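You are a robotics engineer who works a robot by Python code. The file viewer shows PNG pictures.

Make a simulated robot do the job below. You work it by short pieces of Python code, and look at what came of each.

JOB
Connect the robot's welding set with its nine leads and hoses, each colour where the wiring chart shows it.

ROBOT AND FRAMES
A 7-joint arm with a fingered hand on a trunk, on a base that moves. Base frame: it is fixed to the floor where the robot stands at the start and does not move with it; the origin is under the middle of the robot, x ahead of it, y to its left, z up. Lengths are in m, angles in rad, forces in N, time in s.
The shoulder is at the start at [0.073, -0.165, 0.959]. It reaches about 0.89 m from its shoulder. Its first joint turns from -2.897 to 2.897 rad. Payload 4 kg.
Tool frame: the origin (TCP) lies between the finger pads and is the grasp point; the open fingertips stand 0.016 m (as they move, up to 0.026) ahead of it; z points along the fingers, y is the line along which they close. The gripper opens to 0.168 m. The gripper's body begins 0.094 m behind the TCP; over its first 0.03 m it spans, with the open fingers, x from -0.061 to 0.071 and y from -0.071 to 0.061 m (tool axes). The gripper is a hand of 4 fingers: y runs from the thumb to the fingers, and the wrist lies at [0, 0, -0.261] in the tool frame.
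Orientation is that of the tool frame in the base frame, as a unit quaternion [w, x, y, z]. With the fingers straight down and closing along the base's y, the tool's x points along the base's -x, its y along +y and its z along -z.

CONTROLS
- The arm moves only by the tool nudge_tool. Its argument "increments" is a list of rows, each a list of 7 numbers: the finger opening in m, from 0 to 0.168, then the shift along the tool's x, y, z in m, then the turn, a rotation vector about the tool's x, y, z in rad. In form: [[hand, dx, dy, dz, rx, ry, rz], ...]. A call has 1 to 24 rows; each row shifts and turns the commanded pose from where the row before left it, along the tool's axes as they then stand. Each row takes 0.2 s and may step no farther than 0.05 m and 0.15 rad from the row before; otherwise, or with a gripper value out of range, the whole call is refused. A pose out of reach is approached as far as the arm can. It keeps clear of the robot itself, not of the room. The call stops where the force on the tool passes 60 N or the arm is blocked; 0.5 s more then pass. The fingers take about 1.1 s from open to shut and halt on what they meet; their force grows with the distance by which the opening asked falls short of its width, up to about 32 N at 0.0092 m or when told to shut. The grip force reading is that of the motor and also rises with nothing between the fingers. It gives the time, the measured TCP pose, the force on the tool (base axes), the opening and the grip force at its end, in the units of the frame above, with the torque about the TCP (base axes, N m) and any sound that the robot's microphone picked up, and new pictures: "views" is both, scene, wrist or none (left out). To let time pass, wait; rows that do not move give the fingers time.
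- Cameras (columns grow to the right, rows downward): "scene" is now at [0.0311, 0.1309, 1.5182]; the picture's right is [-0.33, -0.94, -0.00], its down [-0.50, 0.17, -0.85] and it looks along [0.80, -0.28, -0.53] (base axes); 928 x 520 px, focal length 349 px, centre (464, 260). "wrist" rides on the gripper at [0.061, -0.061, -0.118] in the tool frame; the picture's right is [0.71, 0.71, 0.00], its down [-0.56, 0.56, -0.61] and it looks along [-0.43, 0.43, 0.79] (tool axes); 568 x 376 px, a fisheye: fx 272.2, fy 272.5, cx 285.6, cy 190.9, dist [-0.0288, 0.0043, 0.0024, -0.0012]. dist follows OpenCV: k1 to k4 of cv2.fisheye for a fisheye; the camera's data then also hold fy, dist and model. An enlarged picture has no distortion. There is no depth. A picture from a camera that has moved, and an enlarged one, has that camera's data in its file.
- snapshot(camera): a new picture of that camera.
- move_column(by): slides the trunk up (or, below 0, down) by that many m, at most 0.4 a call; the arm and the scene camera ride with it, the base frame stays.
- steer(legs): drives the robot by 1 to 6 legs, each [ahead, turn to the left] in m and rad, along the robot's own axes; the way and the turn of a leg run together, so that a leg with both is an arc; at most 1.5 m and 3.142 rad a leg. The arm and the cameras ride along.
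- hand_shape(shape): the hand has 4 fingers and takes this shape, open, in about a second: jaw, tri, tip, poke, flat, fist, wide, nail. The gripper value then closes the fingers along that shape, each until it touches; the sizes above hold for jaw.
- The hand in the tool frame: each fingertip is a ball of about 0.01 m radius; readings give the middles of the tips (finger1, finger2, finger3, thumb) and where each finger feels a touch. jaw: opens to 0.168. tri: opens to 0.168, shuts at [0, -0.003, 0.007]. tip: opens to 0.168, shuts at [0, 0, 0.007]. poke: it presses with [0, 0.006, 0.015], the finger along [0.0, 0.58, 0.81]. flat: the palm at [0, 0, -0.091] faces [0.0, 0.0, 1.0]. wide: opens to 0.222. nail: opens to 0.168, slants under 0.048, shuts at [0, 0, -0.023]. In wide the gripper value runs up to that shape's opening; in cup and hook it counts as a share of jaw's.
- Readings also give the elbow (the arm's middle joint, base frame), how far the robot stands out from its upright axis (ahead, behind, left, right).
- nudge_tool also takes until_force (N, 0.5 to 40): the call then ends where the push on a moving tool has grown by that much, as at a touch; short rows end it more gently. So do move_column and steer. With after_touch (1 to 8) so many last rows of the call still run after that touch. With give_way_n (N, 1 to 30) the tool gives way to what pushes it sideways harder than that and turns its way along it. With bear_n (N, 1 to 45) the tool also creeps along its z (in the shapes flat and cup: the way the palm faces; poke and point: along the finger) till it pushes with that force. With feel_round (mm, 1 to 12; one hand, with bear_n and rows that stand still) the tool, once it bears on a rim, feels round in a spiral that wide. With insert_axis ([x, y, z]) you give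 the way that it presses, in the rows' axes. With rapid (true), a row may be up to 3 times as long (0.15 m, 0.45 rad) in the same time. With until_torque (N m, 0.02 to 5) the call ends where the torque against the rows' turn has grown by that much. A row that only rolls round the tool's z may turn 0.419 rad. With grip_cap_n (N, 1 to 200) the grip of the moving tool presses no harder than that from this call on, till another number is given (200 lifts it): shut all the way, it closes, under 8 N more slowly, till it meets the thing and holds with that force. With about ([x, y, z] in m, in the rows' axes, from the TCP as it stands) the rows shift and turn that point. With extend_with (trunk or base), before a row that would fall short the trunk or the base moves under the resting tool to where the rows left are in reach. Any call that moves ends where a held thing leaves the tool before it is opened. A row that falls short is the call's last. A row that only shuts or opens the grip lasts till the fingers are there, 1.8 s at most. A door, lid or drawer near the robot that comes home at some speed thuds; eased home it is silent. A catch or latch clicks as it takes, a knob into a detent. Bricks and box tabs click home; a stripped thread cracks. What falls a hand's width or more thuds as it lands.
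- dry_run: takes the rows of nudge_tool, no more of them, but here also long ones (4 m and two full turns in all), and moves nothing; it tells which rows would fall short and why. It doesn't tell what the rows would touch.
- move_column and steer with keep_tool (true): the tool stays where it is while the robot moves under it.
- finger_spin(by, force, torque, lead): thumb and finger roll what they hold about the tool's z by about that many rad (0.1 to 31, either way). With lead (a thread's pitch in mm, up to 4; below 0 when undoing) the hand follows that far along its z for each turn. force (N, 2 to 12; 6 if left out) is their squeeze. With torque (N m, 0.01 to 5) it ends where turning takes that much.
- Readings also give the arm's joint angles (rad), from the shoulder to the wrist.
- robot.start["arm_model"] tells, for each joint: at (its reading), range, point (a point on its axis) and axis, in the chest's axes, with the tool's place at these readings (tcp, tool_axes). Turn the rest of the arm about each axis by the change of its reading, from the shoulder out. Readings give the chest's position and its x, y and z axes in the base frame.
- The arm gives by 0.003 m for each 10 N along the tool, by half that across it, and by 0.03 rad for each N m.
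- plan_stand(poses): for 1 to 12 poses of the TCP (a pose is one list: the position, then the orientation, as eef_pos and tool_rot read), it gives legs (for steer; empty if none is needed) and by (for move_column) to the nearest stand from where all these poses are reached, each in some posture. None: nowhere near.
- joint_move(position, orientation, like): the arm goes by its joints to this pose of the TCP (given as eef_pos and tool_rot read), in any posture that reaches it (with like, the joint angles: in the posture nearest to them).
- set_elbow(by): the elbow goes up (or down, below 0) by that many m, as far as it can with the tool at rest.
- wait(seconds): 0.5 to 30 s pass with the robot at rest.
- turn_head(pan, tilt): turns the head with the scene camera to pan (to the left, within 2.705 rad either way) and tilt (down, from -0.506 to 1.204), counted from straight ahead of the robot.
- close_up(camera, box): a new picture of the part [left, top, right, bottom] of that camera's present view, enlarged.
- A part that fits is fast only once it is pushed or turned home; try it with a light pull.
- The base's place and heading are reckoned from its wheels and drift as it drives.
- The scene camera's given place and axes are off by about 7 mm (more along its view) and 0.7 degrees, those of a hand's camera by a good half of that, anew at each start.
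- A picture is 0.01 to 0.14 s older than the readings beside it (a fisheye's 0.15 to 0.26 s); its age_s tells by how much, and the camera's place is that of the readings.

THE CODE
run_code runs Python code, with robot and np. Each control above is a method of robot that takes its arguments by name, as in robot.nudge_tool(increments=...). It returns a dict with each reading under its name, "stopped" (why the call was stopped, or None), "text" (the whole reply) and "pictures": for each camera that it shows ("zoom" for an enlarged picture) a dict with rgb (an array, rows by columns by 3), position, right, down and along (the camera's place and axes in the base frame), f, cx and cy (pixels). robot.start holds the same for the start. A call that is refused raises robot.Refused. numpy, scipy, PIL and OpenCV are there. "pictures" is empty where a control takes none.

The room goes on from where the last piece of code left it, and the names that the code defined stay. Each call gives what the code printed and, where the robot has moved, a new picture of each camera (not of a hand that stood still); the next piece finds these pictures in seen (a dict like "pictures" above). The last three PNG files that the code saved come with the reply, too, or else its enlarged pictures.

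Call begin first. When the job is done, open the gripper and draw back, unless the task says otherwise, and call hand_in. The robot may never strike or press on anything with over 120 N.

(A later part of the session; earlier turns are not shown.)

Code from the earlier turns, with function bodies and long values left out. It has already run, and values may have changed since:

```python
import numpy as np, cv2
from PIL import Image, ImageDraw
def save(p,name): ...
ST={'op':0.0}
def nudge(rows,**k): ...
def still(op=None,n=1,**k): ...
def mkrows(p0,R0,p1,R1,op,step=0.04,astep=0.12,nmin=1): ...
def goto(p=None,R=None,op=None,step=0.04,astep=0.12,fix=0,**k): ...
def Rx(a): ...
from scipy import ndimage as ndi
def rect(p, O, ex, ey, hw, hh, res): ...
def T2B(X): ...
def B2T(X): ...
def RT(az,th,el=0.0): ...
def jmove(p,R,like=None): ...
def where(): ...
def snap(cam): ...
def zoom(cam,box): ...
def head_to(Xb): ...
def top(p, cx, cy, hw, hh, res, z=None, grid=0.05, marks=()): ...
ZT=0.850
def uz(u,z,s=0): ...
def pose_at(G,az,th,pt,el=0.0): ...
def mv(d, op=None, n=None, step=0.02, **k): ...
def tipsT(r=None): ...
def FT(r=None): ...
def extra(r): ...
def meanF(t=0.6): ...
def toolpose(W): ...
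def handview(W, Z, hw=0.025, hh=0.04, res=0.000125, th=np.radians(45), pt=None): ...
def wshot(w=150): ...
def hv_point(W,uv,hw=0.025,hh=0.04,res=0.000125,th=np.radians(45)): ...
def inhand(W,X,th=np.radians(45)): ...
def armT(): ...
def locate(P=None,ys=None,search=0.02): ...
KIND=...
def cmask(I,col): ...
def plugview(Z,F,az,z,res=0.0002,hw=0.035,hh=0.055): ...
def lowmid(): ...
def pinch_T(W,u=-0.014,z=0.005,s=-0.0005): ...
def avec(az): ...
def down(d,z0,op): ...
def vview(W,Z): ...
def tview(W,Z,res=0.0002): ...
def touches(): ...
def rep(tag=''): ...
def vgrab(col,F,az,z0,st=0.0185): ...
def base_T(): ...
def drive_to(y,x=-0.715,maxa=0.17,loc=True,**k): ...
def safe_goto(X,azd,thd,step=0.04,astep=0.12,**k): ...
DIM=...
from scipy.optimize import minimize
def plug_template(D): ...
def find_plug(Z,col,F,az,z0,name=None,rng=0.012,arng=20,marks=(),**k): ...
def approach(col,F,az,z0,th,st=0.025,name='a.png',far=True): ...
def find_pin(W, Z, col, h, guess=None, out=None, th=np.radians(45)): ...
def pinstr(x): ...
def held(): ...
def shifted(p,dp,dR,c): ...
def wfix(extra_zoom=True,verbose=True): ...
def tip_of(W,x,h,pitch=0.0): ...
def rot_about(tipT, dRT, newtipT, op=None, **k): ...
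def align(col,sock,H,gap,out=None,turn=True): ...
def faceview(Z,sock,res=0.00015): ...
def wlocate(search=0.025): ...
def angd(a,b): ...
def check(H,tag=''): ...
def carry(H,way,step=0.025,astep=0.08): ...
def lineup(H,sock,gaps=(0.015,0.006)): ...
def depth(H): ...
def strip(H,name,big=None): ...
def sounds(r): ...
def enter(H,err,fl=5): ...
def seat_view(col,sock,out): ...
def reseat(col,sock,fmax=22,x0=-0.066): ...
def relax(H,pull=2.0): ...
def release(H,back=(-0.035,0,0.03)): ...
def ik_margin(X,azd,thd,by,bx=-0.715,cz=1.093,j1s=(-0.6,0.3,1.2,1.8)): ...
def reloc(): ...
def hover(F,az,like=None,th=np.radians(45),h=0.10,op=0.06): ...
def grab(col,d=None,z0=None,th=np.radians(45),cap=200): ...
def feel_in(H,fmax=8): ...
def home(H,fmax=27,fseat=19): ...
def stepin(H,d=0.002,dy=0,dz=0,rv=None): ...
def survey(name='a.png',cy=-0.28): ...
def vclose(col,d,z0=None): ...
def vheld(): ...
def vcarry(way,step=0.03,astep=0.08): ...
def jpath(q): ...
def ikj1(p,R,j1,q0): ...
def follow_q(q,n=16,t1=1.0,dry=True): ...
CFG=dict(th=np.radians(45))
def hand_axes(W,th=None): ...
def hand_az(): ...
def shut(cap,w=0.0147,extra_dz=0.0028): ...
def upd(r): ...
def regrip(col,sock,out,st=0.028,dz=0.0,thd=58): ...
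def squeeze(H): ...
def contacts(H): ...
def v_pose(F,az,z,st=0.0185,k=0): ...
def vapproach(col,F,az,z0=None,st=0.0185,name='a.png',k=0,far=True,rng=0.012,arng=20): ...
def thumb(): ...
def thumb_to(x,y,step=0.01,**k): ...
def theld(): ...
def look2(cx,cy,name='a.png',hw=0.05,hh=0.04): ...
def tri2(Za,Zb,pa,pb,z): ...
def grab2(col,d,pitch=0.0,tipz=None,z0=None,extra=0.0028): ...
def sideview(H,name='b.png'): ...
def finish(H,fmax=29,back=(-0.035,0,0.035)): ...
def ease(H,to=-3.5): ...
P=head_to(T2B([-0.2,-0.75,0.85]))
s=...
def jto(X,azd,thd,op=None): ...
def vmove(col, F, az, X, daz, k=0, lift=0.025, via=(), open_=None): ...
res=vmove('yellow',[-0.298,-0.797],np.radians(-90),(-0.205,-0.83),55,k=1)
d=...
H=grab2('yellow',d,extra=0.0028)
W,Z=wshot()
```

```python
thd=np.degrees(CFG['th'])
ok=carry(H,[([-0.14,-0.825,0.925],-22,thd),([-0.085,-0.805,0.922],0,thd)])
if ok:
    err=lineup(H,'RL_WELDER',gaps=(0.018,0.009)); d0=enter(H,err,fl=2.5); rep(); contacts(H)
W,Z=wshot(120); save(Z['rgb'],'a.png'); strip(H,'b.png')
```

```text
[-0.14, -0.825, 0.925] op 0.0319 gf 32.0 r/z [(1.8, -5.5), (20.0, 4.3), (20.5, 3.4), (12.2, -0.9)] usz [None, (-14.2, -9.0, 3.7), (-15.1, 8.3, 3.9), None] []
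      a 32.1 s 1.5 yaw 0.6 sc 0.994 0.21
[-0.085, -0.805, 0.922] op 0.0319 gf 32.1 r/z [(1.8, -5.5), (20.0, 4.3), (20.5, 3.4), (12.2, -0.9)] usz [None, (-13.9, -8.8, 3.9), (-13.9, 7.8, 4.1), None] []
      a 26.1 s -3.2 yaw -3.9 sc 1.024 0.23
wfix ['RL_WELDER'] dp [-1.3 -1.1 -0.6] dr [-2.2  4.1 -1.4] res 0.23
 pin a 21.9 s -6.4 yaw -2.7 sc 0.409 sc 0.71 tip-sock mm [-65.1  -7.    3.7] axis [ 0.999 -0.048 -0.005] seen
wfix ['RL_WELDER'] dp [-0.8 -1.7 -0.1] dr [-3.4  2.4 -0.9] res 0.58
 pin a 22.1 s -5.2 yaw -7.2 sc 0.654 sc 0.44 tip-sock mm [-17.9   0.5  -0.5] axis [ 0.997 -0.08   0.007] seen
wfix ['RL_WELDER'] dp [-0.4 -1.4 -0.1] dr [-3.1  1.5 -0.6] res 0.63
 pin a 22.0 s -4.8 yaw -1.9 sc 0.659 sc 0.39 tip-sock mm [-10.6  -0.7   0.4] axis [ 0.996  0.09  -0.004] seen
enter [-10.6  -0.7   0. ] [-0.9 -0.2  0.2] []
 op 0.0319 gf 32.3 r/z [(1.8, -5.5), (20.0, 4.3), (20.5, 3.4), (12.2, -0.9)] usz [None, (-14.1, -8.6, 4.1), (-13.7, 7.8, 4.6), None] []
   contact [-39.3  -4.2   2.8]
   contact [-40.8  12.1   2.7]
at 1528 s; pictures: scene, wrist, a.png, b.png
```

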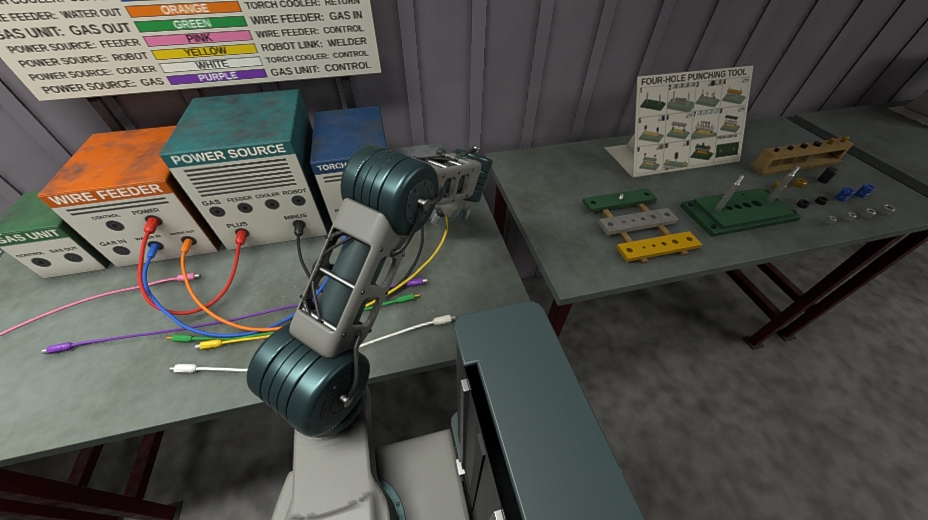

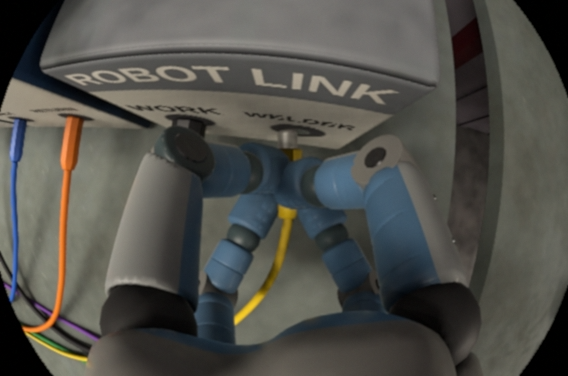

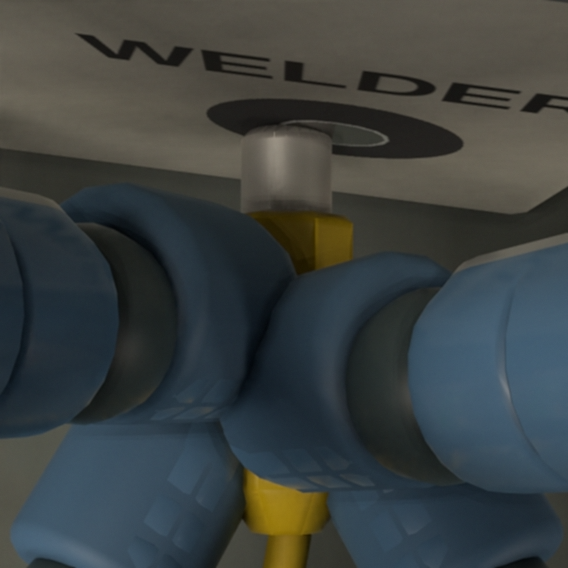

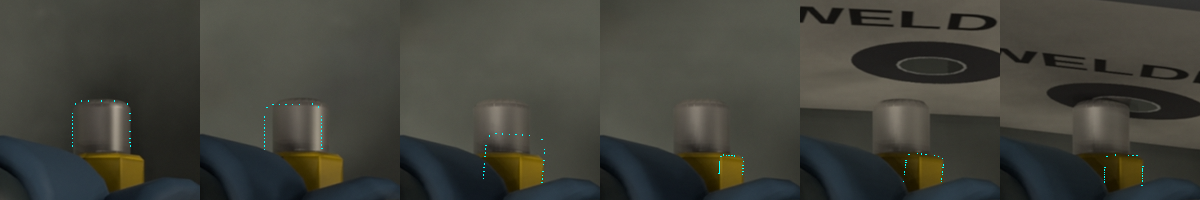

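```python
s='''
def find_pin(W,Z,col,h,guess=None,out=None,th=None,rng=None):
    D=DIM[KIND[col]]; p,a,s,up=hand_axes(W,th); res=0.0001; hw,hh=0.02,0.025; a0=0.028; ctl=KIND[col]=='ctl'
    I=rect(Z,p+up*h+a*a0,-s,-a,hw,hh,res)
    lab=cv2.cvtColor(I,cv2.COLOR_RGB2LAB).astype(np.float32); lab[...,0]*=(0.9 if ctl else 0.5); lab[...,1:]*=(2.0 if ctl else 1.5)
    pd=D['pd']/2; Ln=min(D['pin']-0.003,0.012); rc=0.0018
    T=[(-x,sg*pd,0,1) for x in np.linspace(0.0025,Ln,10) for sg in(-1,1)]+[(0,y*(pd-rc),1,0) for y in np.linspace(-1,1,7)]+[(-rc*0.33,sg*(pd-rc*0.33),0.707,sg*0.707) for sg in(-1,1) for _ in (0,1)]
    if ctl: T+=[(-D['pin']+0.0008,y,1,0) for y in np.linspace(-0.005,0.002,8)]+[(-D['pin']-x,-D['w']/2,0,1) for x in np.linspace(0.0005,0.004,6)]
    T=np.array(T)
    def mk(sig):
        L=cv2.GaussianBlur(lab,(0,0),sig); gy,gx=np.gradient(L,axis=(0,1)); return (gx*gx).sum(2),(gx*gy).sum(2),(gy*gy).sum(2)
    def tr(X):
        c,s_=np.cos(X[:,2:3]),np.sin(X[:,2:3]); x,y=T[:,0]*X[:,3:4],T[:,1]*X[:,3:4]
        return (hw-(X[:,1:2]+s_*x+c*y))/res-.5,(hh-(X[:,0:1]-a0+c*x-s_*y))/res-.5,-(s_*T[:,2]+c*T[:,3]),-(c*T[:,2]-s_*T[:,3])
    def score(X,G,cap):
        u,v,nu,nv=tr(np.atleast_2d(X)); g=[ndi.map_coordinates(A,[v,u],order=1) for A in G]
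        return np.tanh(np.sqrt(np.maximum(g[0]*nu*nu+2*g[1]*nu*nv+g[2]*nv*nv,0))/cap).mean(1)
    g0=np.array(guess if guess is not None else (0.017+D['pin'],0,0,1),float)
    track=ctl and g0[3]!=1
    ra,rs,ry=(0.002,0.002,4) if track else (0.006,0.009 if not ctl else 0.005,16 if not ctl else 8)
    gr=np.array(np.meshgrid(g0[0]+np.arange(-ra,ra+1e-5,0.0005),g0[1]+np.arange(-rs,rs+1e-5,0.0005),g0[2]+np.radians(np.arange(-ry,ry+.1,4.)),[1.0])).reshape(4,-1).T
    G=mk(3.5); x=gr[score(gr,G,1.2 if ctl else 2.5).argmax()]; G=mk(1.8); S=np.array([0.0005,0.0005,0.05,0.03])
    pen=lambda y:(0.02*((y[3]-0.995)/0.03)**2+(0.01*((y[2]-g0[2])/0.03)**2 if track else 0)) if ctl else 0
    o=minimize(lambda y:-score(y*S,G,3. if ctl else 7.)[0]+pen(y*S),x/S,method='Nelder-Mead',options=dict(initial_simplex=x/S+np.r_[np.zeros((1,4)),np.eye(4)*0.6],xatol=0.02,fatol=1e-4)); x=o.x*S
    if out is not None:
        im=Image.fromarray(I); dr=ImageDraw.Draw(im); u,v,_,_=tr(x[None])
        for uu,vv in zip(u[0],v[0]): dr.ellipse([uu-1,vv-1,uu+1,vv+1],fill=(0,255,255))
        out.append(np.array(im)[:400])
    return x,-o.fun
'''
open('h39.py','w').write(s); exec(s)
mv([-0.012,0,0],n=2); r=safe_goto([-0.058,-0.805,B2T(ST['p'])[2]],0,thd,step=0.01,astep=0.05); still(n=1)
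H['x']=H['x0'].copy(); check(H); strip(H,'b.png')
```

```text
op 0.0319 gf 32.0 r/z [(1.8, -5.5), (20.0, 4.3), (20.5, 3.4), (12.2, -0.9)] usz [None, (-14.1, -8.7, 3.8), (-14.2, 8.6, 5.2), None] []
      a 33.0 s -0.2 yaw 0.6 sc 0.970 0.56
at 1534 s; pictures: scene, wrist, b.png
```

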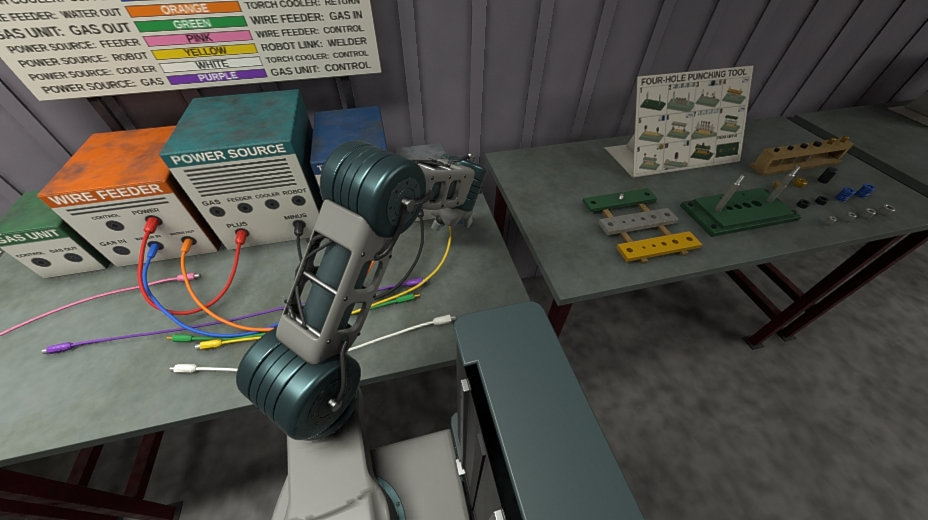

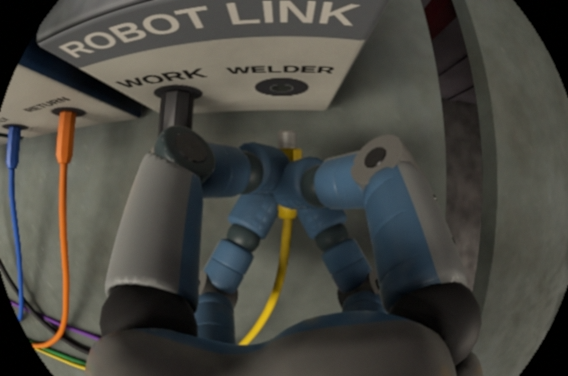

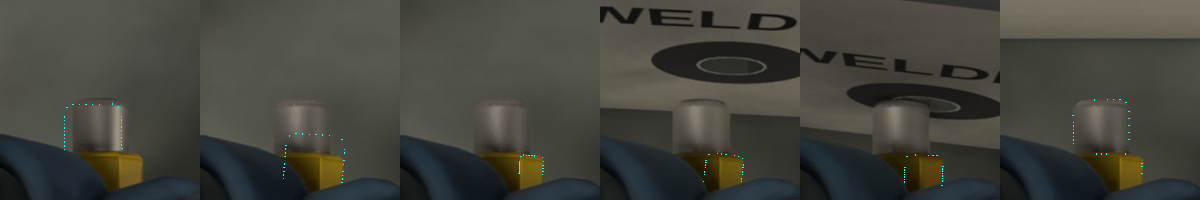

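```python
err=lineup(H,'RL_WELDER',gaps=(0.016,0.008)); d0=enter(H,err,fl=2.5); rep(); contacts(H)
W,Z=wshot(120); save(Z['rgb'],'a.png'); strip(H,'b.png')
```

```text
wfix ['RL_WELDER'] dp [-1.3 -1.8 -0.4] dr [-3.4  3.7 -1.3] res 0.25
 pin a 33.0 s -0.2 yaw 1.1 sc 0.972 sc 0.57 tip-sock mm [-26.5  -3.1   0.3] axis [ 1.     0.017 -0.001] seen
wfix ['RL_WELDER'] dp [-0.9 -1.1 -0.2] dr [-2.2  2.6 -0.8] res 0.48
 pin a 32.7 s -0.2 yaw 0.1 sc 0.992 sc 0.69 tip-sock mm [-15.9   1.   -0.5] axis [ 1.    -0.016 -0.001] seen
wfix ['RL_WELDER'] dp [-0.4 -1.3 -0.1] dr [-2.7  1.3 -0.7] res 0.5
 pin a 33.4 s -0.4 yaw -0.0 sc 0.988 sc 0.79 tip-sock mm [-9.2 -0.7  1.2] axis [ 1.    -0.004 -0.001] seen
enter [ 1.2  0.9 -0.2] [-1.3 -0.2 -0.1] []
 op 0.0319 gf 31.9 r/z [(1.8, -5.5), (20.0, 4.3), (20.5, 3.4), (12.2, -0.9)] usz [None, (-14.6, -8.6, 4.4), (-14.9, 8.4, 3.6), None] []
   contact [-40.   -6.    1.2]
   contact [-40.8  11.1   1.7]
at 1547 s; pictures: scene, wrist, a.png, b.png
```

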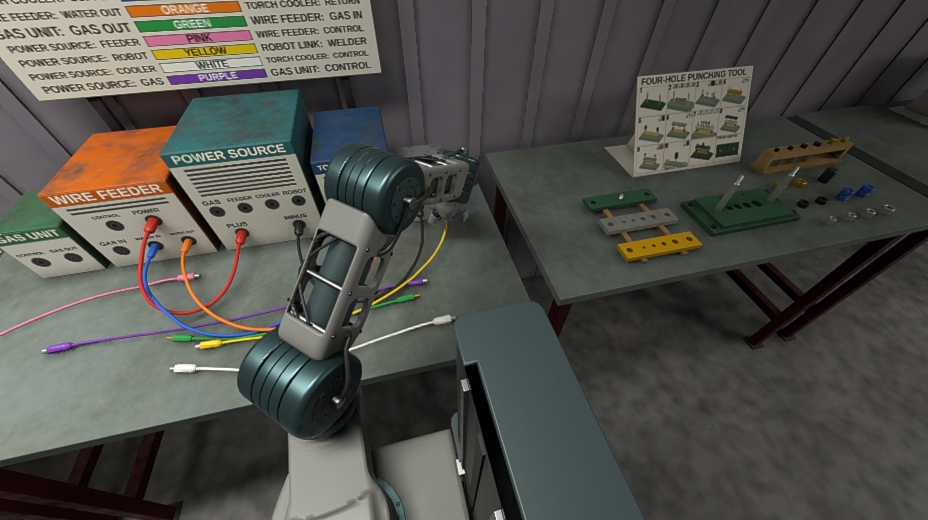

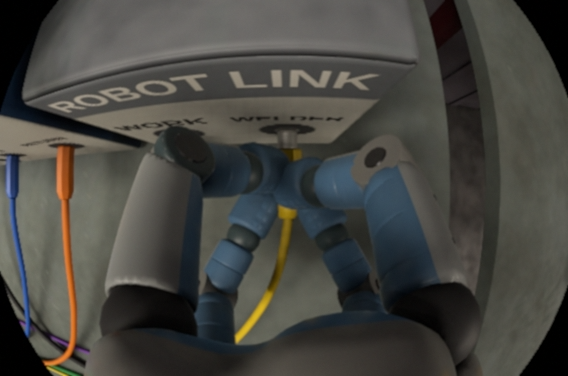

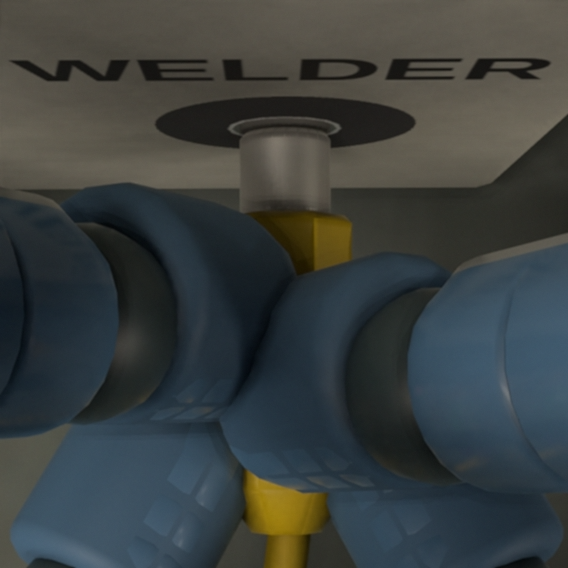

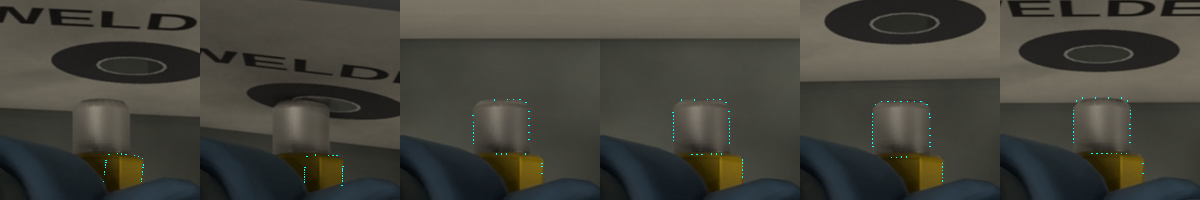

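```python
dd,F_=stepin(H,0.0005,0,0.001)
for i in range(5):
    dd,F_=stepin(H,0.002,*(np.clip(F_[1:]*0.0004,-0.001,0.001)*(np.abs(F_[1:])>0.9)))
    if F_[0]<-9 or not held() or dd[0]>8: break
contacts(H); rep()
W,Z=wshot(120); save(Z['rgb'],'a.png')
```

```text
[ 1.4 -0.5  1.1] [-2.5  0.5 -0.4] M [ 0.02 -0.02] [20.0, 20.5] 31.8 -xx-
   [ 1.5 -0.9  1.5] [-5.2  1.  -0.3] M [ 0.01 -0.03] [20.0, 20.5] 32.3 -xx-
   [1.2 0.3 1.5] [-7.2  0.7 -0.2] M [ 0.03 -0.04] [20.0, 20.5] 32.0 -xx-
   [ 1.5 -0.1  1.1] [-13.1   2.    0.8] M [ 0.03 -0.06] [20.0, 20.5] 31.7 -xx-
   contact [-39.4  -7.    3.1]
   contact [-39.5   9.8   3.3]
 op 0.0319 gf 31.7 r/z [(1.8, -5.5), (20.0, 4.3), (20.5, 3.4), (12.2, -0.9)] usz [None, (-13.9, -8.8, 4.1), (-13.9, 8.0, 3.9), None] []
at 1554 s; pictures: scene, wrist, a.png
```

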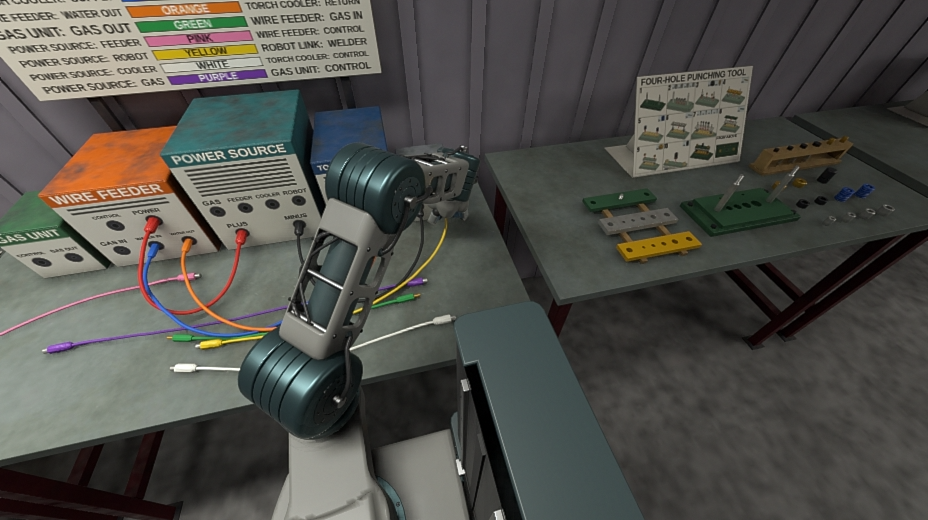

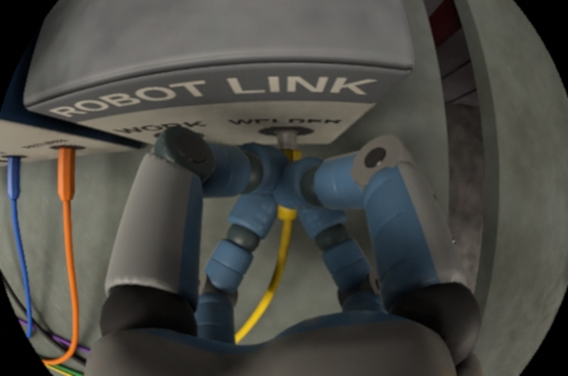

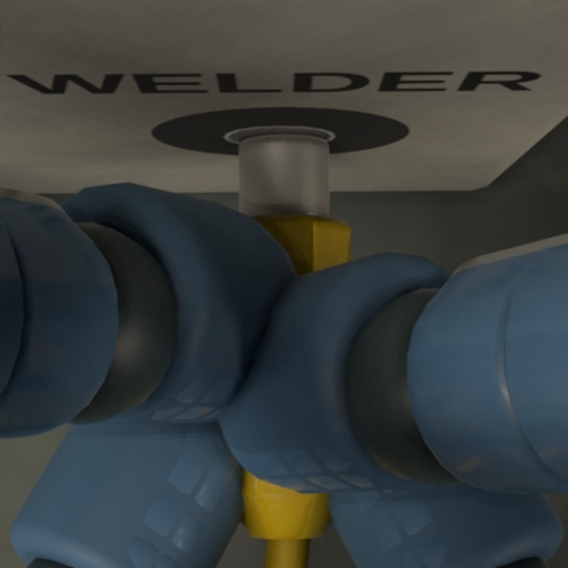

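```python
stepin(H,-0.005); stepin(H,-0.002,-0.0,0.0); dd,F_=stepin(H,0.0,0.0,0.002)
for i in range(4):
    dd,F_=stepin(H,0.002,*(np.clip(F_[1:]*0.0004,-0.001,0.001)*(np.abs(F_[1:])>0.9)))
    if F_[0]<-7 or not held() or dd[0]>8: break
contacts(H); rep()
W,Z=wshot(80); save(Z['rgb'],'a.png')
Z=zoom('wrist',[287-35,135-23,287+35,135+23]); save(np.clip(255*(Z['rgb']/255.)**0.6,0,255).astype(np.uint8),'b.png')
```

```text
[0.5 0.2 1.4] [-3.7  0.1 -0.3] M [0.03 0.01] [20.0, 20.5] 32.1 -xx-
   [0.2 0.6 1.2] [-1.6  0.2 -0.4] M [0.   0.02] [20.0, 20.5] 31.8 -xx-
   [2.6 0.9 4.3] [-0.4 -0.5  0.1] M [0.   0.01] [20.0, 20.5] 31.4 -xx-
   [2.9 1.2 4.4] [-1.8 -0.5  0.4] M [-0.03 -0.01] [20.0, 20.5] 32.4 -xx-
   [3.4 0.9 3.6] [-3.3 -0.4  0.7] M [-0.01  0.04] [20.0, 20.5] 31.8 -xx-
   [5.1 0.  3.3] [-4.2  0.3  0.5] M [ 0.   -0.03] [20.0, 20.5] 31.8 -xx-
   [6.2 2.1 4.5] [-5.8 -0.3  0.9] M [-0. -0.] [20.0, 20.5] 32.0 -xx-
   contact [-35.2  -4.8   5.8]
   contact [-35.2  11.9   6.6]
 op 0.0319 gf 32.0 r/z [(1.8, -5.5), (20.0, 4.3), (20.5, 3.4), (12.2, -0.9)] usz [None, (-14.7, -8.6, 4.3), (-14.3, 8.1, 3.6), None] []
at 1567 s; pictures: scene, wrist, a.png, b.png
```

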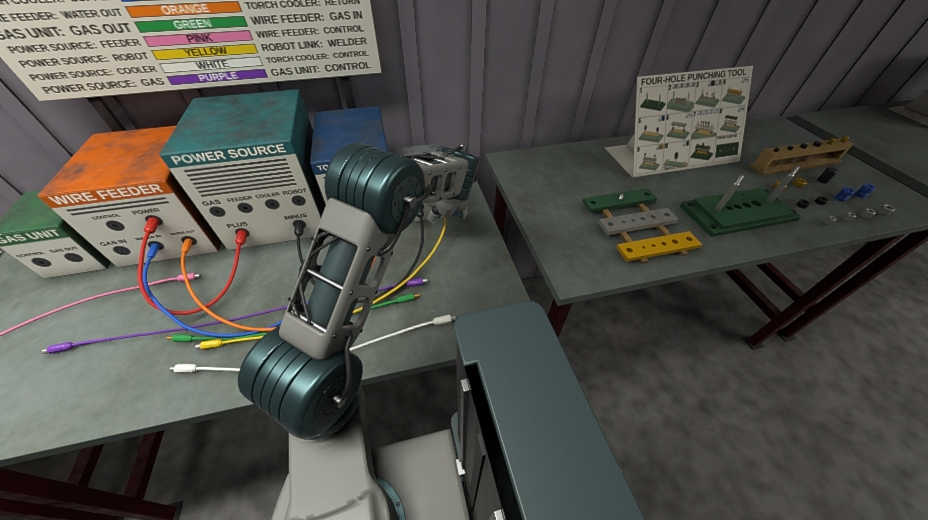

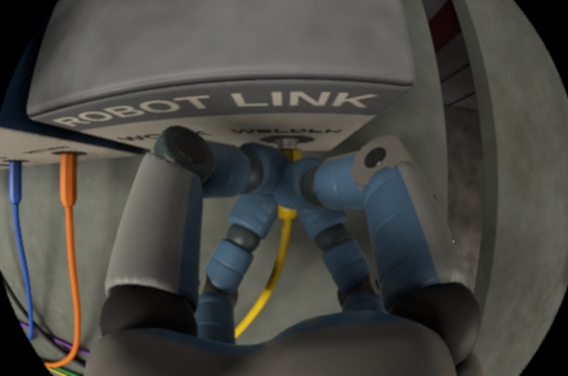

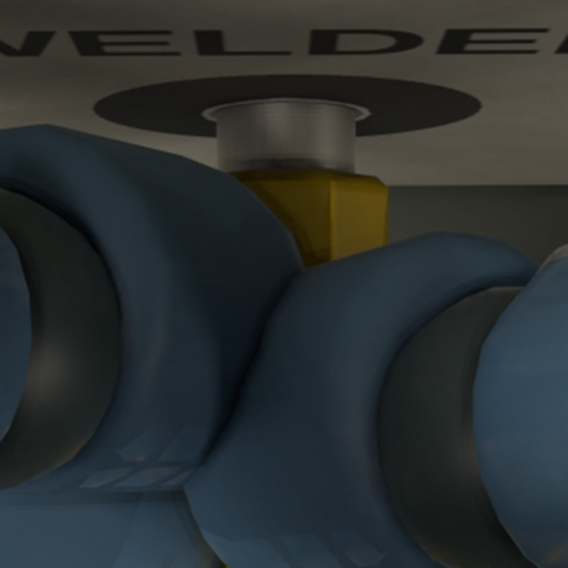

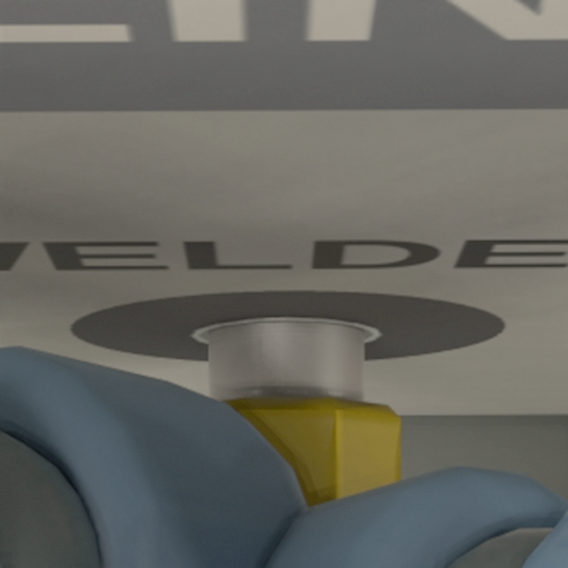

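```python
for i in range(6):
    dd,F_=stepin(H,0.003,0,-0.0005)
    if F_[0]<-19 or not held() or (H.get('snap') and F_[0]<-14) or abs(F_[1:]).max()>6 or abs(H['M'][1])>0.35: break
contacts(H); rep(); print(H.get('snap'))
W,Z=wshot(80); save(Z['rgb'],'a.png')
```

```text
[7.  0.5 3.5] [-9.7 -0.1  2. ] M [-0.03  0.03] [20.0, 20.5] 32.0 -xx-
   [ 1571.0 heard: snap ]
   [10.5  0.1  4. ] [-8.8  0.4  1.2] M [-0.08  0.  ] [20.0, 20.5] 32.1 -xx-
   [11.9 -0.1  2.2] [-11.5   1.2   2.4] M [-0.03 -0.  ] [20.0, 20.5] 31.9 -xx-
   [12.3 -0.3  2.2] [-18.5   2.5   5.1] M [ 0.02 -0.02] [20.0, 20.5] 32.5 -xx-
   contact [-28.9  -5.9   3.7]
   contact [-29.5   9.8   4.4]
 op 0.032 gf 32.5 r/z [(1.8, -5.5), (20.0, 4.3), (20.5, 3.4), (12.2, -0.9)] usz [None, (-14.4, -7.5, 4.4), (-14.6, 8.2, 3.4), None] []
True
at 1574 s; pictures: scene, wrist, a.png
```

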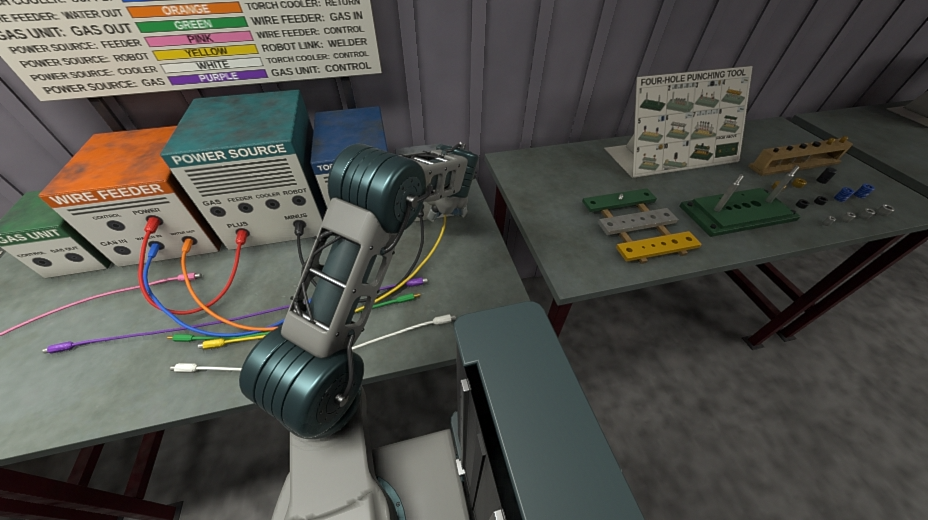

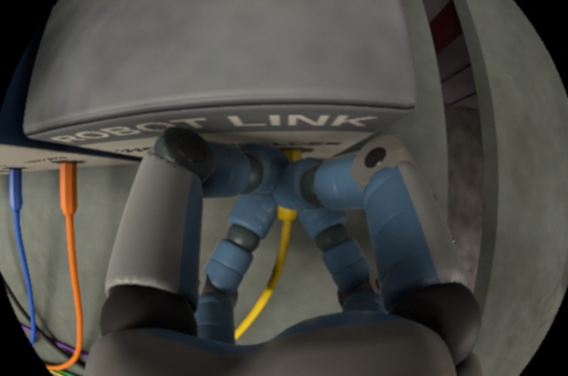

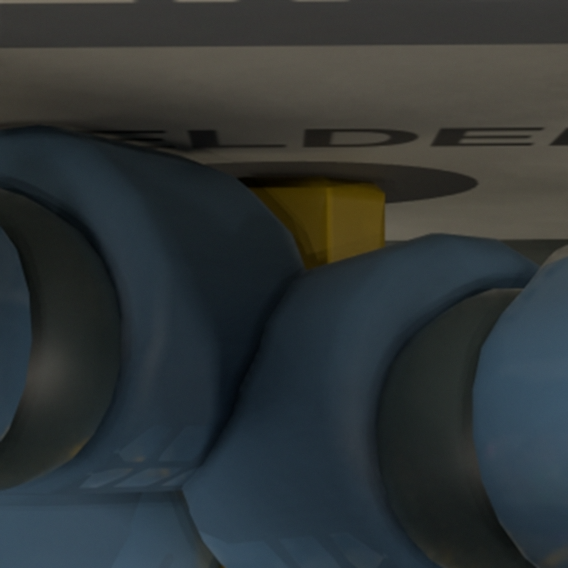

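```python
ok=relax(H,pull=1.5); o=release(H); save(o,'a.png'); print(ok)
r=safe_goto([-0.2,-0.70,1.06],0,35,op=0.05)
P=head_to(T2B([-0.25,-0.35,0.85])); save(top(P,-0.24,-0.40,0.42,0.22,0.0008),'b.png')
```

```text
pull [12.   1.8  3. ] [ 1.9 -2.3  3. ]
release [ 1.5 -1.6  2.1] [ 0.1 -0.9 -0.6] [-0.1 -0.1 -0.2] []
True
goto residual 0.0041 0.003 []
at 1590 s; pictures: scene, wrist, a.png, b.png
```

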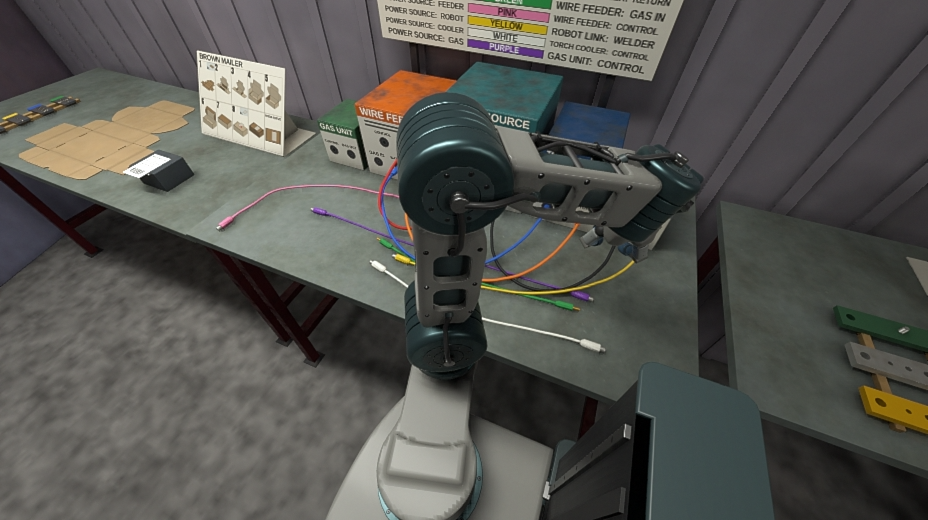

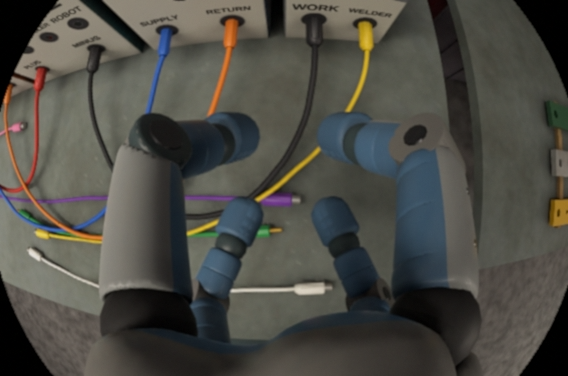

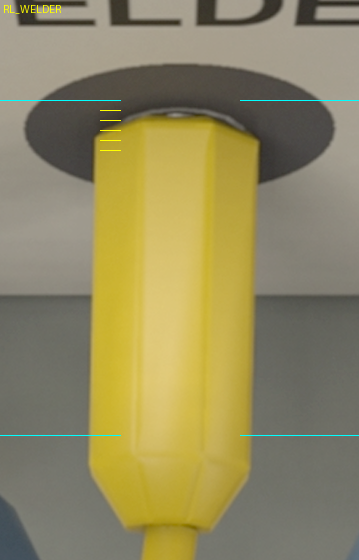

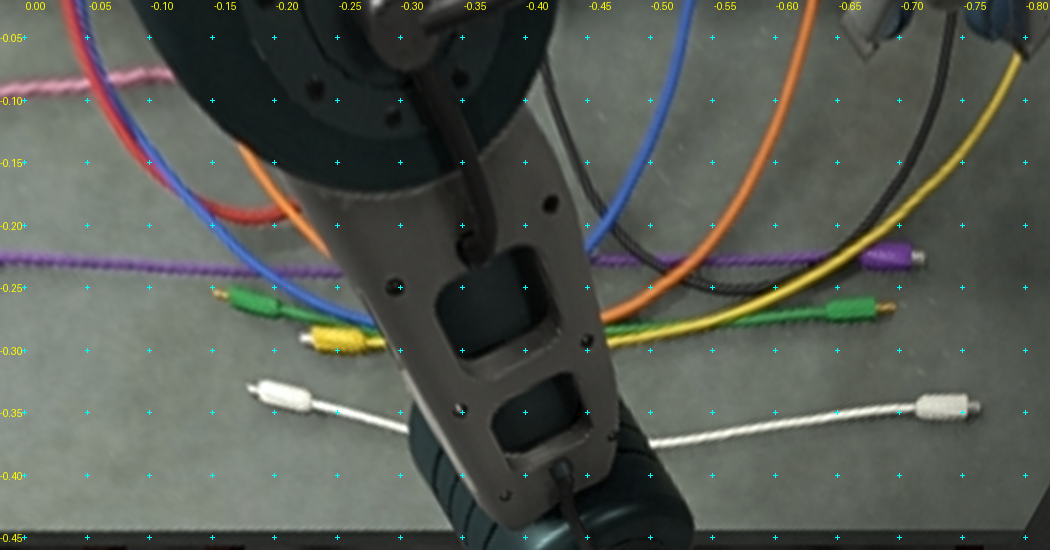

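```python
drive_to(-0.48,x=-0.70,loc=False); W=wlocate(0.028)
az=np.radians(-90); F=np.array([-0.345,-0.752,0]); thw=np.radians(42); b=base_T()[0]
m=ik_margin([-0.345,-0.73,0.96],-90,42,b[1],bx=b[0]); print(m, ik_margin([-0.345,-0.73,0.875],-90,42,b[1],bx=b[0]))
r=safe_goto([-0.28,-0.66,1.04],-35,35)
r=hover(F,az,like=m[0],th=thw,h=0.10,op=0.055)
F,az,d=approach('white',F,az,ZT,thw,st=0.028,far=True); where()
```

```text
wlocate 10 5 rms 0.00045 shift [-0.0018  0.0063  0.    ] 0.0032 base (array([-0.6952, -0.4789]), np.float64(1.5784573257879633))
(array([0.31, 1.94, 0.6 , 1.62, 0.59, 0.35, 2.88]), np.float64(0.12)) (array([0.22, 2.01, 0.82, 1.57, 0.57, 0.21, 2.98]), np.float64(0.02))
ik [0.32 1.94 0.58 1.6  0.59 0.37 2.86] 0.0
tcp T [-0.3447 -0.7344  0.9638] zaxis [ 0.001 -0.665 -0.747] q [0.941, 1.347, 0.213, 2.08, 0.552, 0.276, 2.901] F [-0.9 -0.5 -0.4] op 0.0536 0.1 chestT [-0.695 -0.48   1.064]
far [-0.345  -0.7548  0.8583] -88.3 {'score': np.float64(0.9)}
near [-0.3463 -0.7559  0.8583] -88.6 {'score': np.float64(0.84)} d [ 0.0003 -0.0025 -0.031 ]
tcp T [-0.3459 -0.7334  0.9029] zaxis [ 0.018 -0.672 -0.741] q [0.941, 1.361, 0.398, 2.168, 0.515, 0.019, 3.021] F [ 0.5 -0.6  1. ] op 0.0448 0.0 chestT [-0.695 -0.48   1.08 ]
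at 1599 s; pictures: scene, wrist, a.png
```

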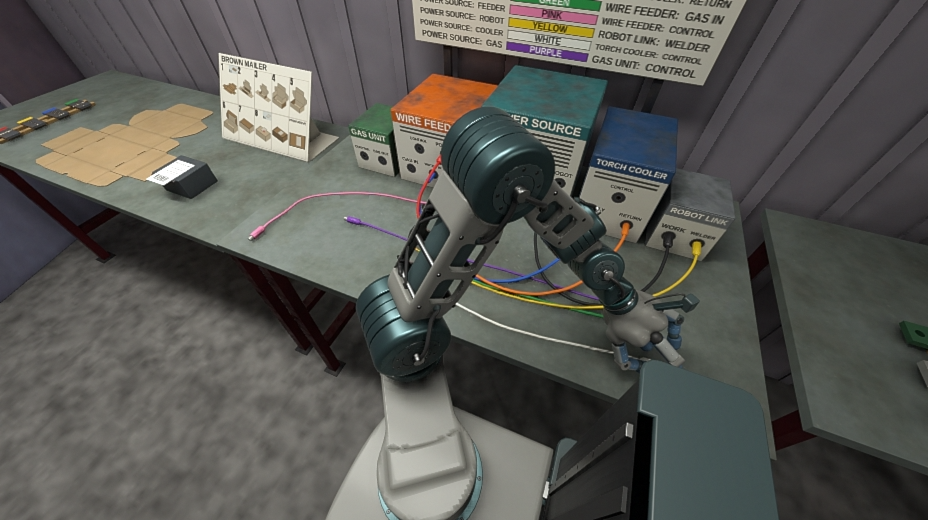

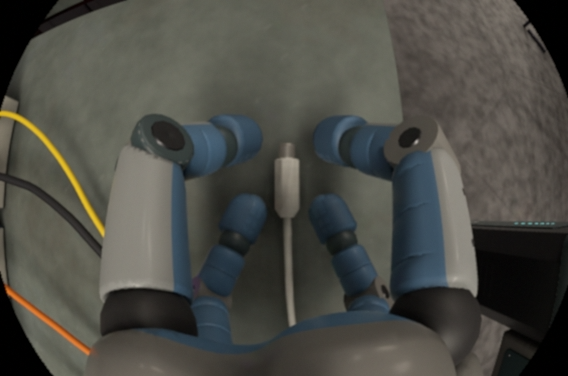

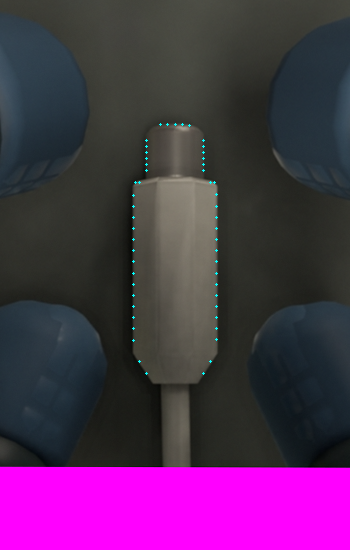

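```python
azh=np.radians(-84); p,R=pose_at(F-0.028*avec(az)+[0,0,0.03],azh,thw,uz(-0.0148,0.005)); goto(p,R); still(n=2)
W,Z=wshot(); F,az,info=find_plug(Z,'white',F,az,ZT,rng=0.004,arng=4); d=(F-0.028*avec(az))-pinch_T(W,-0.0148); print(d)
rows=mkrows(ST['p'],ST['R'],ST['p']+[0,0,-0.032],ST['R'],ST['op']); t=robot.dry_run(increments=rows)['text'].split('\n')[0]; print(t[:200])
if not t.startswith('would fall'):
    H=grab2('white',d,extra=0.0028); where()
    mv([0,0,0.025],n=2); ok=check(H,'lift'); Z=sideview(H); strip(H,'a.png',Z)
```

```text
[ 0.001  -0.0005 -0.0304]
every row is in reach
down [0.0119 0.0106]
shut op 0.0307 gf 32.2 r/z [(1.9, -5.2), (19.6, 3.8), (18.8, 3.9), (12.3, -0.7)] usz [None, (-14.7, -8.9, 4.8), (-15.4, 7.5, 5.2), None] []
tips h 0.0134 h -0.0162 a 34.4 s -2.1 yaw -0.5 sc 0.983 0.77 F [-0.4  0.3  2.3]
tcp T [-0.3443 -0.7349  0.8753] zaxis [ 0.071 -0.665 -0.743] q [0.935, 1.412, 0.492, 2.192, 0.447, -0.133, 2.976] F [-0.4  0.3  2.3] op 0.0307 32.2 chestT [-0.696 -0.479  1.089]
lift op 0.0307 gf 32.0 r/z [(1.9, -5.2), (19.6, 3.8), (18.8, 3.9), (12.3, -0.7)] usz [None, (-15.1, -9.1, 4.8), (-14.7, 7.6, 5.5), None] []
      a 34.4 s -2.1 yaw -0.6 sc 0.982 0.77
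at 1621 s; pictures: scene, wrist, b.png, a.png
```

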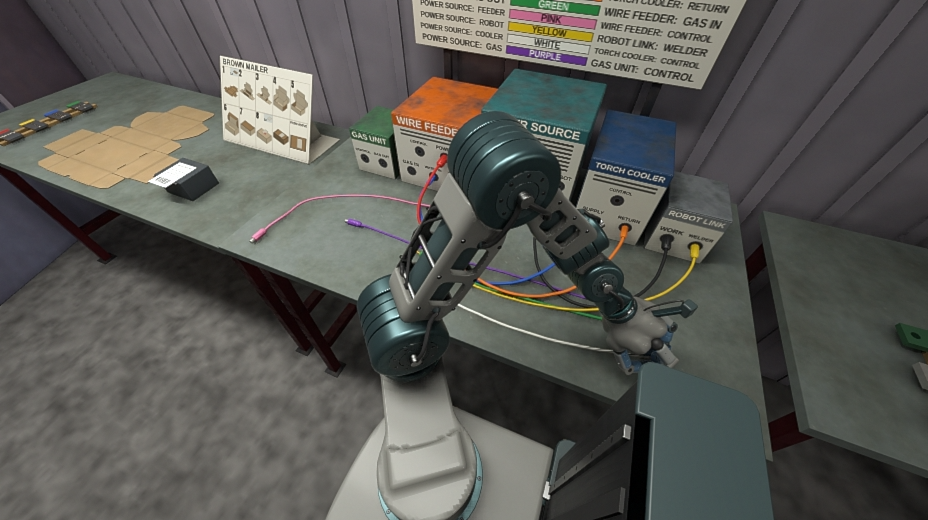

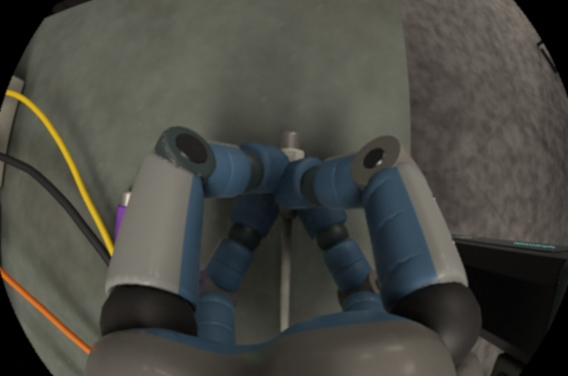

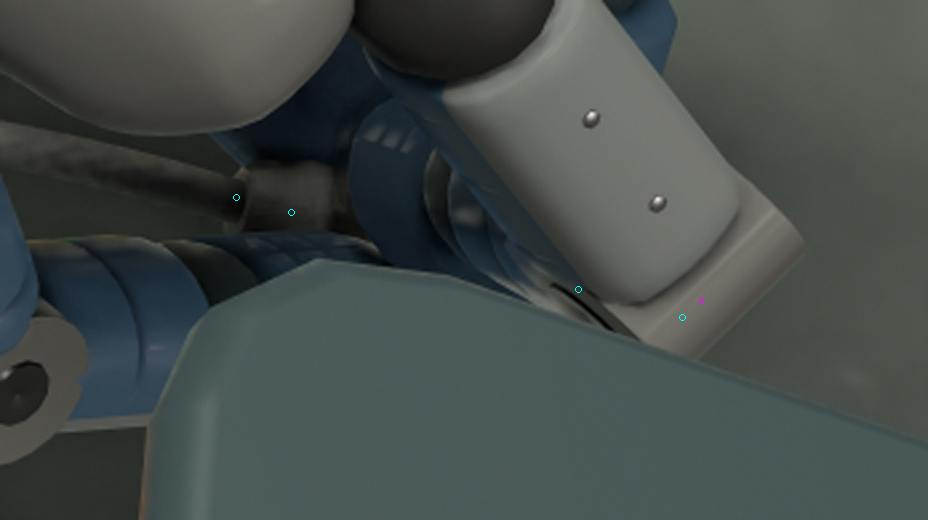

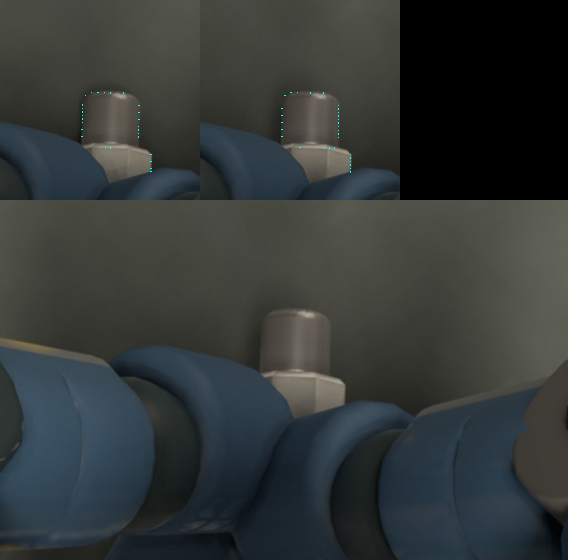

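```python
thd=np.degrees(CFG['th'])
ok=carry(H,[([-0.29,-0.715,0.96],-62,thd),([-0.18,-0.64,1.0],-25,thd),([-0.085,-0.592,0.998],0,thd)])
if ok:
    err=lineup(H,'TC_CONTROL',gaps=(0.016,0.008)); err[2]+=0.001; d0=enter(H,err,fl=2.5); rep(); contacts(H)
Z=zoom('wrist',[287-40,140-27,287+40,140+27]); save(np.clip(255*(Z['rgb']/255.)**0.7,0,255).astype(np.uint8),'a.png'); strip(H,'b.png')
```

```text
goto residual 0.0044 0.004 []
[-0.29, -0.715, 0.96] op 0.0307 gf 31.6 r/z [(1.9, -5.2), (19.6, 3.8), (18.8, 3.9), (12.3, -0.7)] usz [None, (-15.8, -7.6, 5.2), (-15.8, 7.7, 5.1), None] []
      a 34.6 s -2.1 yaw -0.6 sc 0.987 0.81
[-0.18, -0.64, 1.0] op 0.0306 gf 32.0 r/z [(1.9, -5.2), (19.6, 3.8), (18.8, 3.9), (12.3, -0.7)] usz [None, (-15.1, -8.4, 4.8), (-15.3, 8.1, 4.6), None] []
      a 34.3 s -2.0 yaw -0.3 sc 0.976 0.65
[-0.085, -0.592, 0.998] op 0.0306 gf 32.0 r/z [(1.9, -5.2), (19.6, 3.8), (18.8, 3.9), (12.3, -0.7)] usz [None, (-15.4, -8.8, 4.9), (-15.5, 9.1, 6.4), None] []
      a 34.9 s -2.1 yaw -1.4 sc 0.986 0.74
wfix ['PS_COOLER', 'PS_FEEDER', 'PS_ROBOT', 'TC_CONTROL'] dp [-0.8  2.2 -0.1] dr [3.8 1.7 2.5] res 0.22
 pin a 34.8 s -2.3 yaw -2.0 sc 0.982 sc 0.74 tip-sock mm [-51.    0.8   3.6] axis [ 1.   -0.03 -0.  ] seen
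wfix ['PS_COOLER', 'PS_FEEDER', 'PS_ROBOT', 'TC_CONTROL'] dp [-1.   2.4  0.4] dr [3.9 1.5 2. ] res 0.5
 pin a 34.6 s -2.1 yaw -2.1 sc 0.978 sc 0.71 tip-sock mm [-16.9  -0.5  -0.4] axis [ 1.    -0.007 -0.002] seen
wfix ['PS_COOLER', 'PS_FEEDER', 'PS_ROBOT', 'TC_CONTROL'] dp [-0.1  1.  -0.4] dr [2.3 0.3 2. ] res 0.33
 pin a 35.1 s -2.4 yaw -2.9 sc 0.977 sc 0.68 tip-sock mm [-7.7  0.2  0.6] axis [ 1.    -0.021 -0.002] seen
enter [-0.5  0.9  0.7] [-2.6  0.5 -0.5] []
 op 0.0251 gf 31.5 r/z [(1.0, -3.9), (18.9, 4.9), (12.6, 2.7), (11.0, 0.4)] usz [None, (-15.6, -9.1, 13.5), (-12.4, 5.9, 13.1), None] []
   contact [-36.5  -9.7  -2.8]
   contact [-34.8   5.4  -0.3]
at 1643 s; pictures: scene, wrist, a.png, b.png
```

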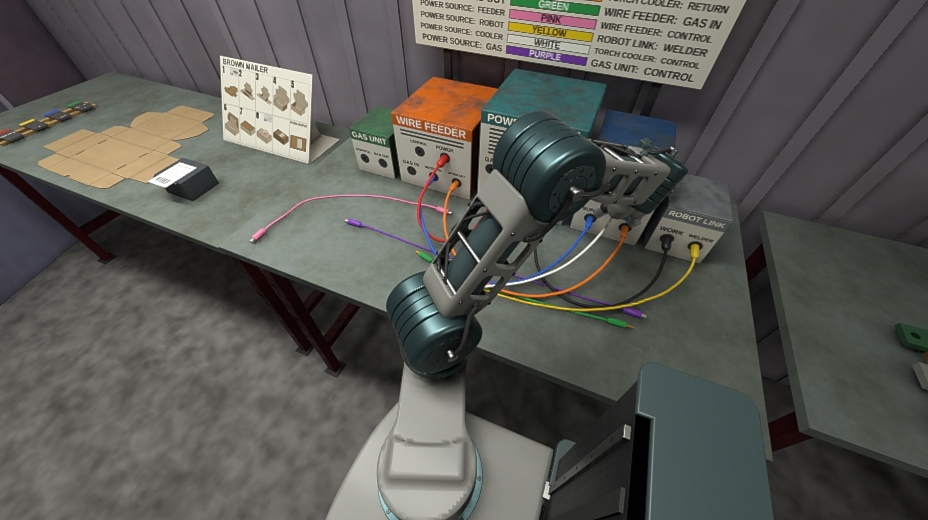

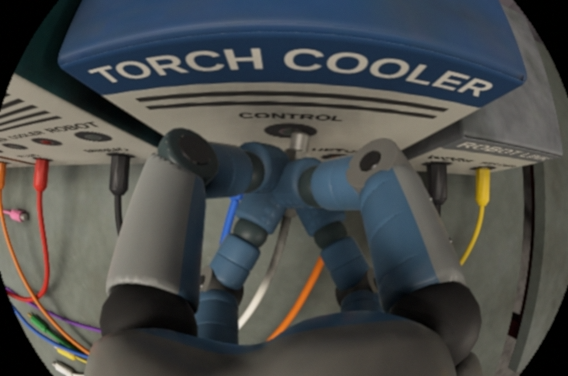

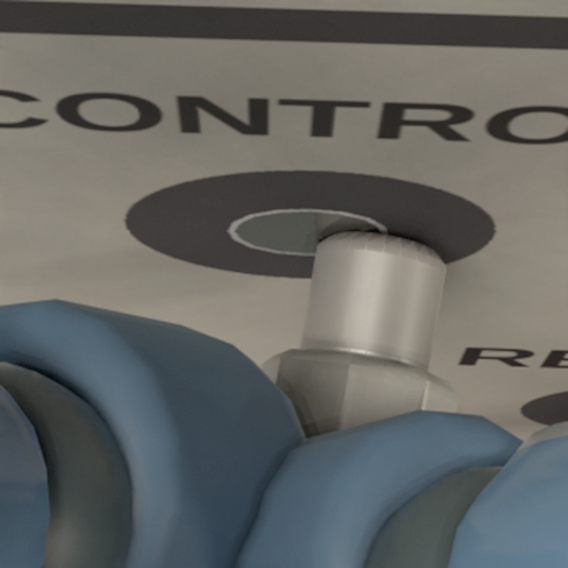

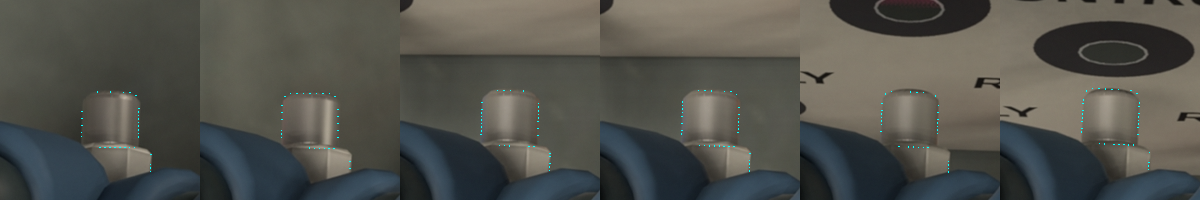

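```python
p0,R0=ST['p'].copy(),ST['R'].copy()
p1,R1=T2B([-0.17,-0.64,0.95]),RT(np.radians(-25),np.radians(38)); p2,R2=T2B([-0.33,-0.72,0.89]),RT(np.radians(-55),np.radians(38))
rows=mkrows(p0,R0,p1,R1,0.0,0.04,0.14)+mkrows(p1,R1,p2,R2,0.0,0.045,0.14); r=nudge(rows); rep(); where()
```

```text
op 0.0248 gf 31.8 r/z [(1.0, -3.9), (19.7, 5.2), (13.1, 2.4), (11.0, 0.4)] usz [None, (-16.0, -9.2, 13.2), (-10.5, 5.3, 11.9), None] []
tcp T [-0.3291 -0.7233  0.8871] zaxis [ 0.364 -0.505 -0.783] q [1.056, 1.655, 0.325, 2.328, -0.117, -0.173, 2.204] F [-0.3  0.1 -0.6] op 0.0248 31.8 chestT [-0.696 -0.479  1.089]
at 1647 s; pictures: scene, wrist
```

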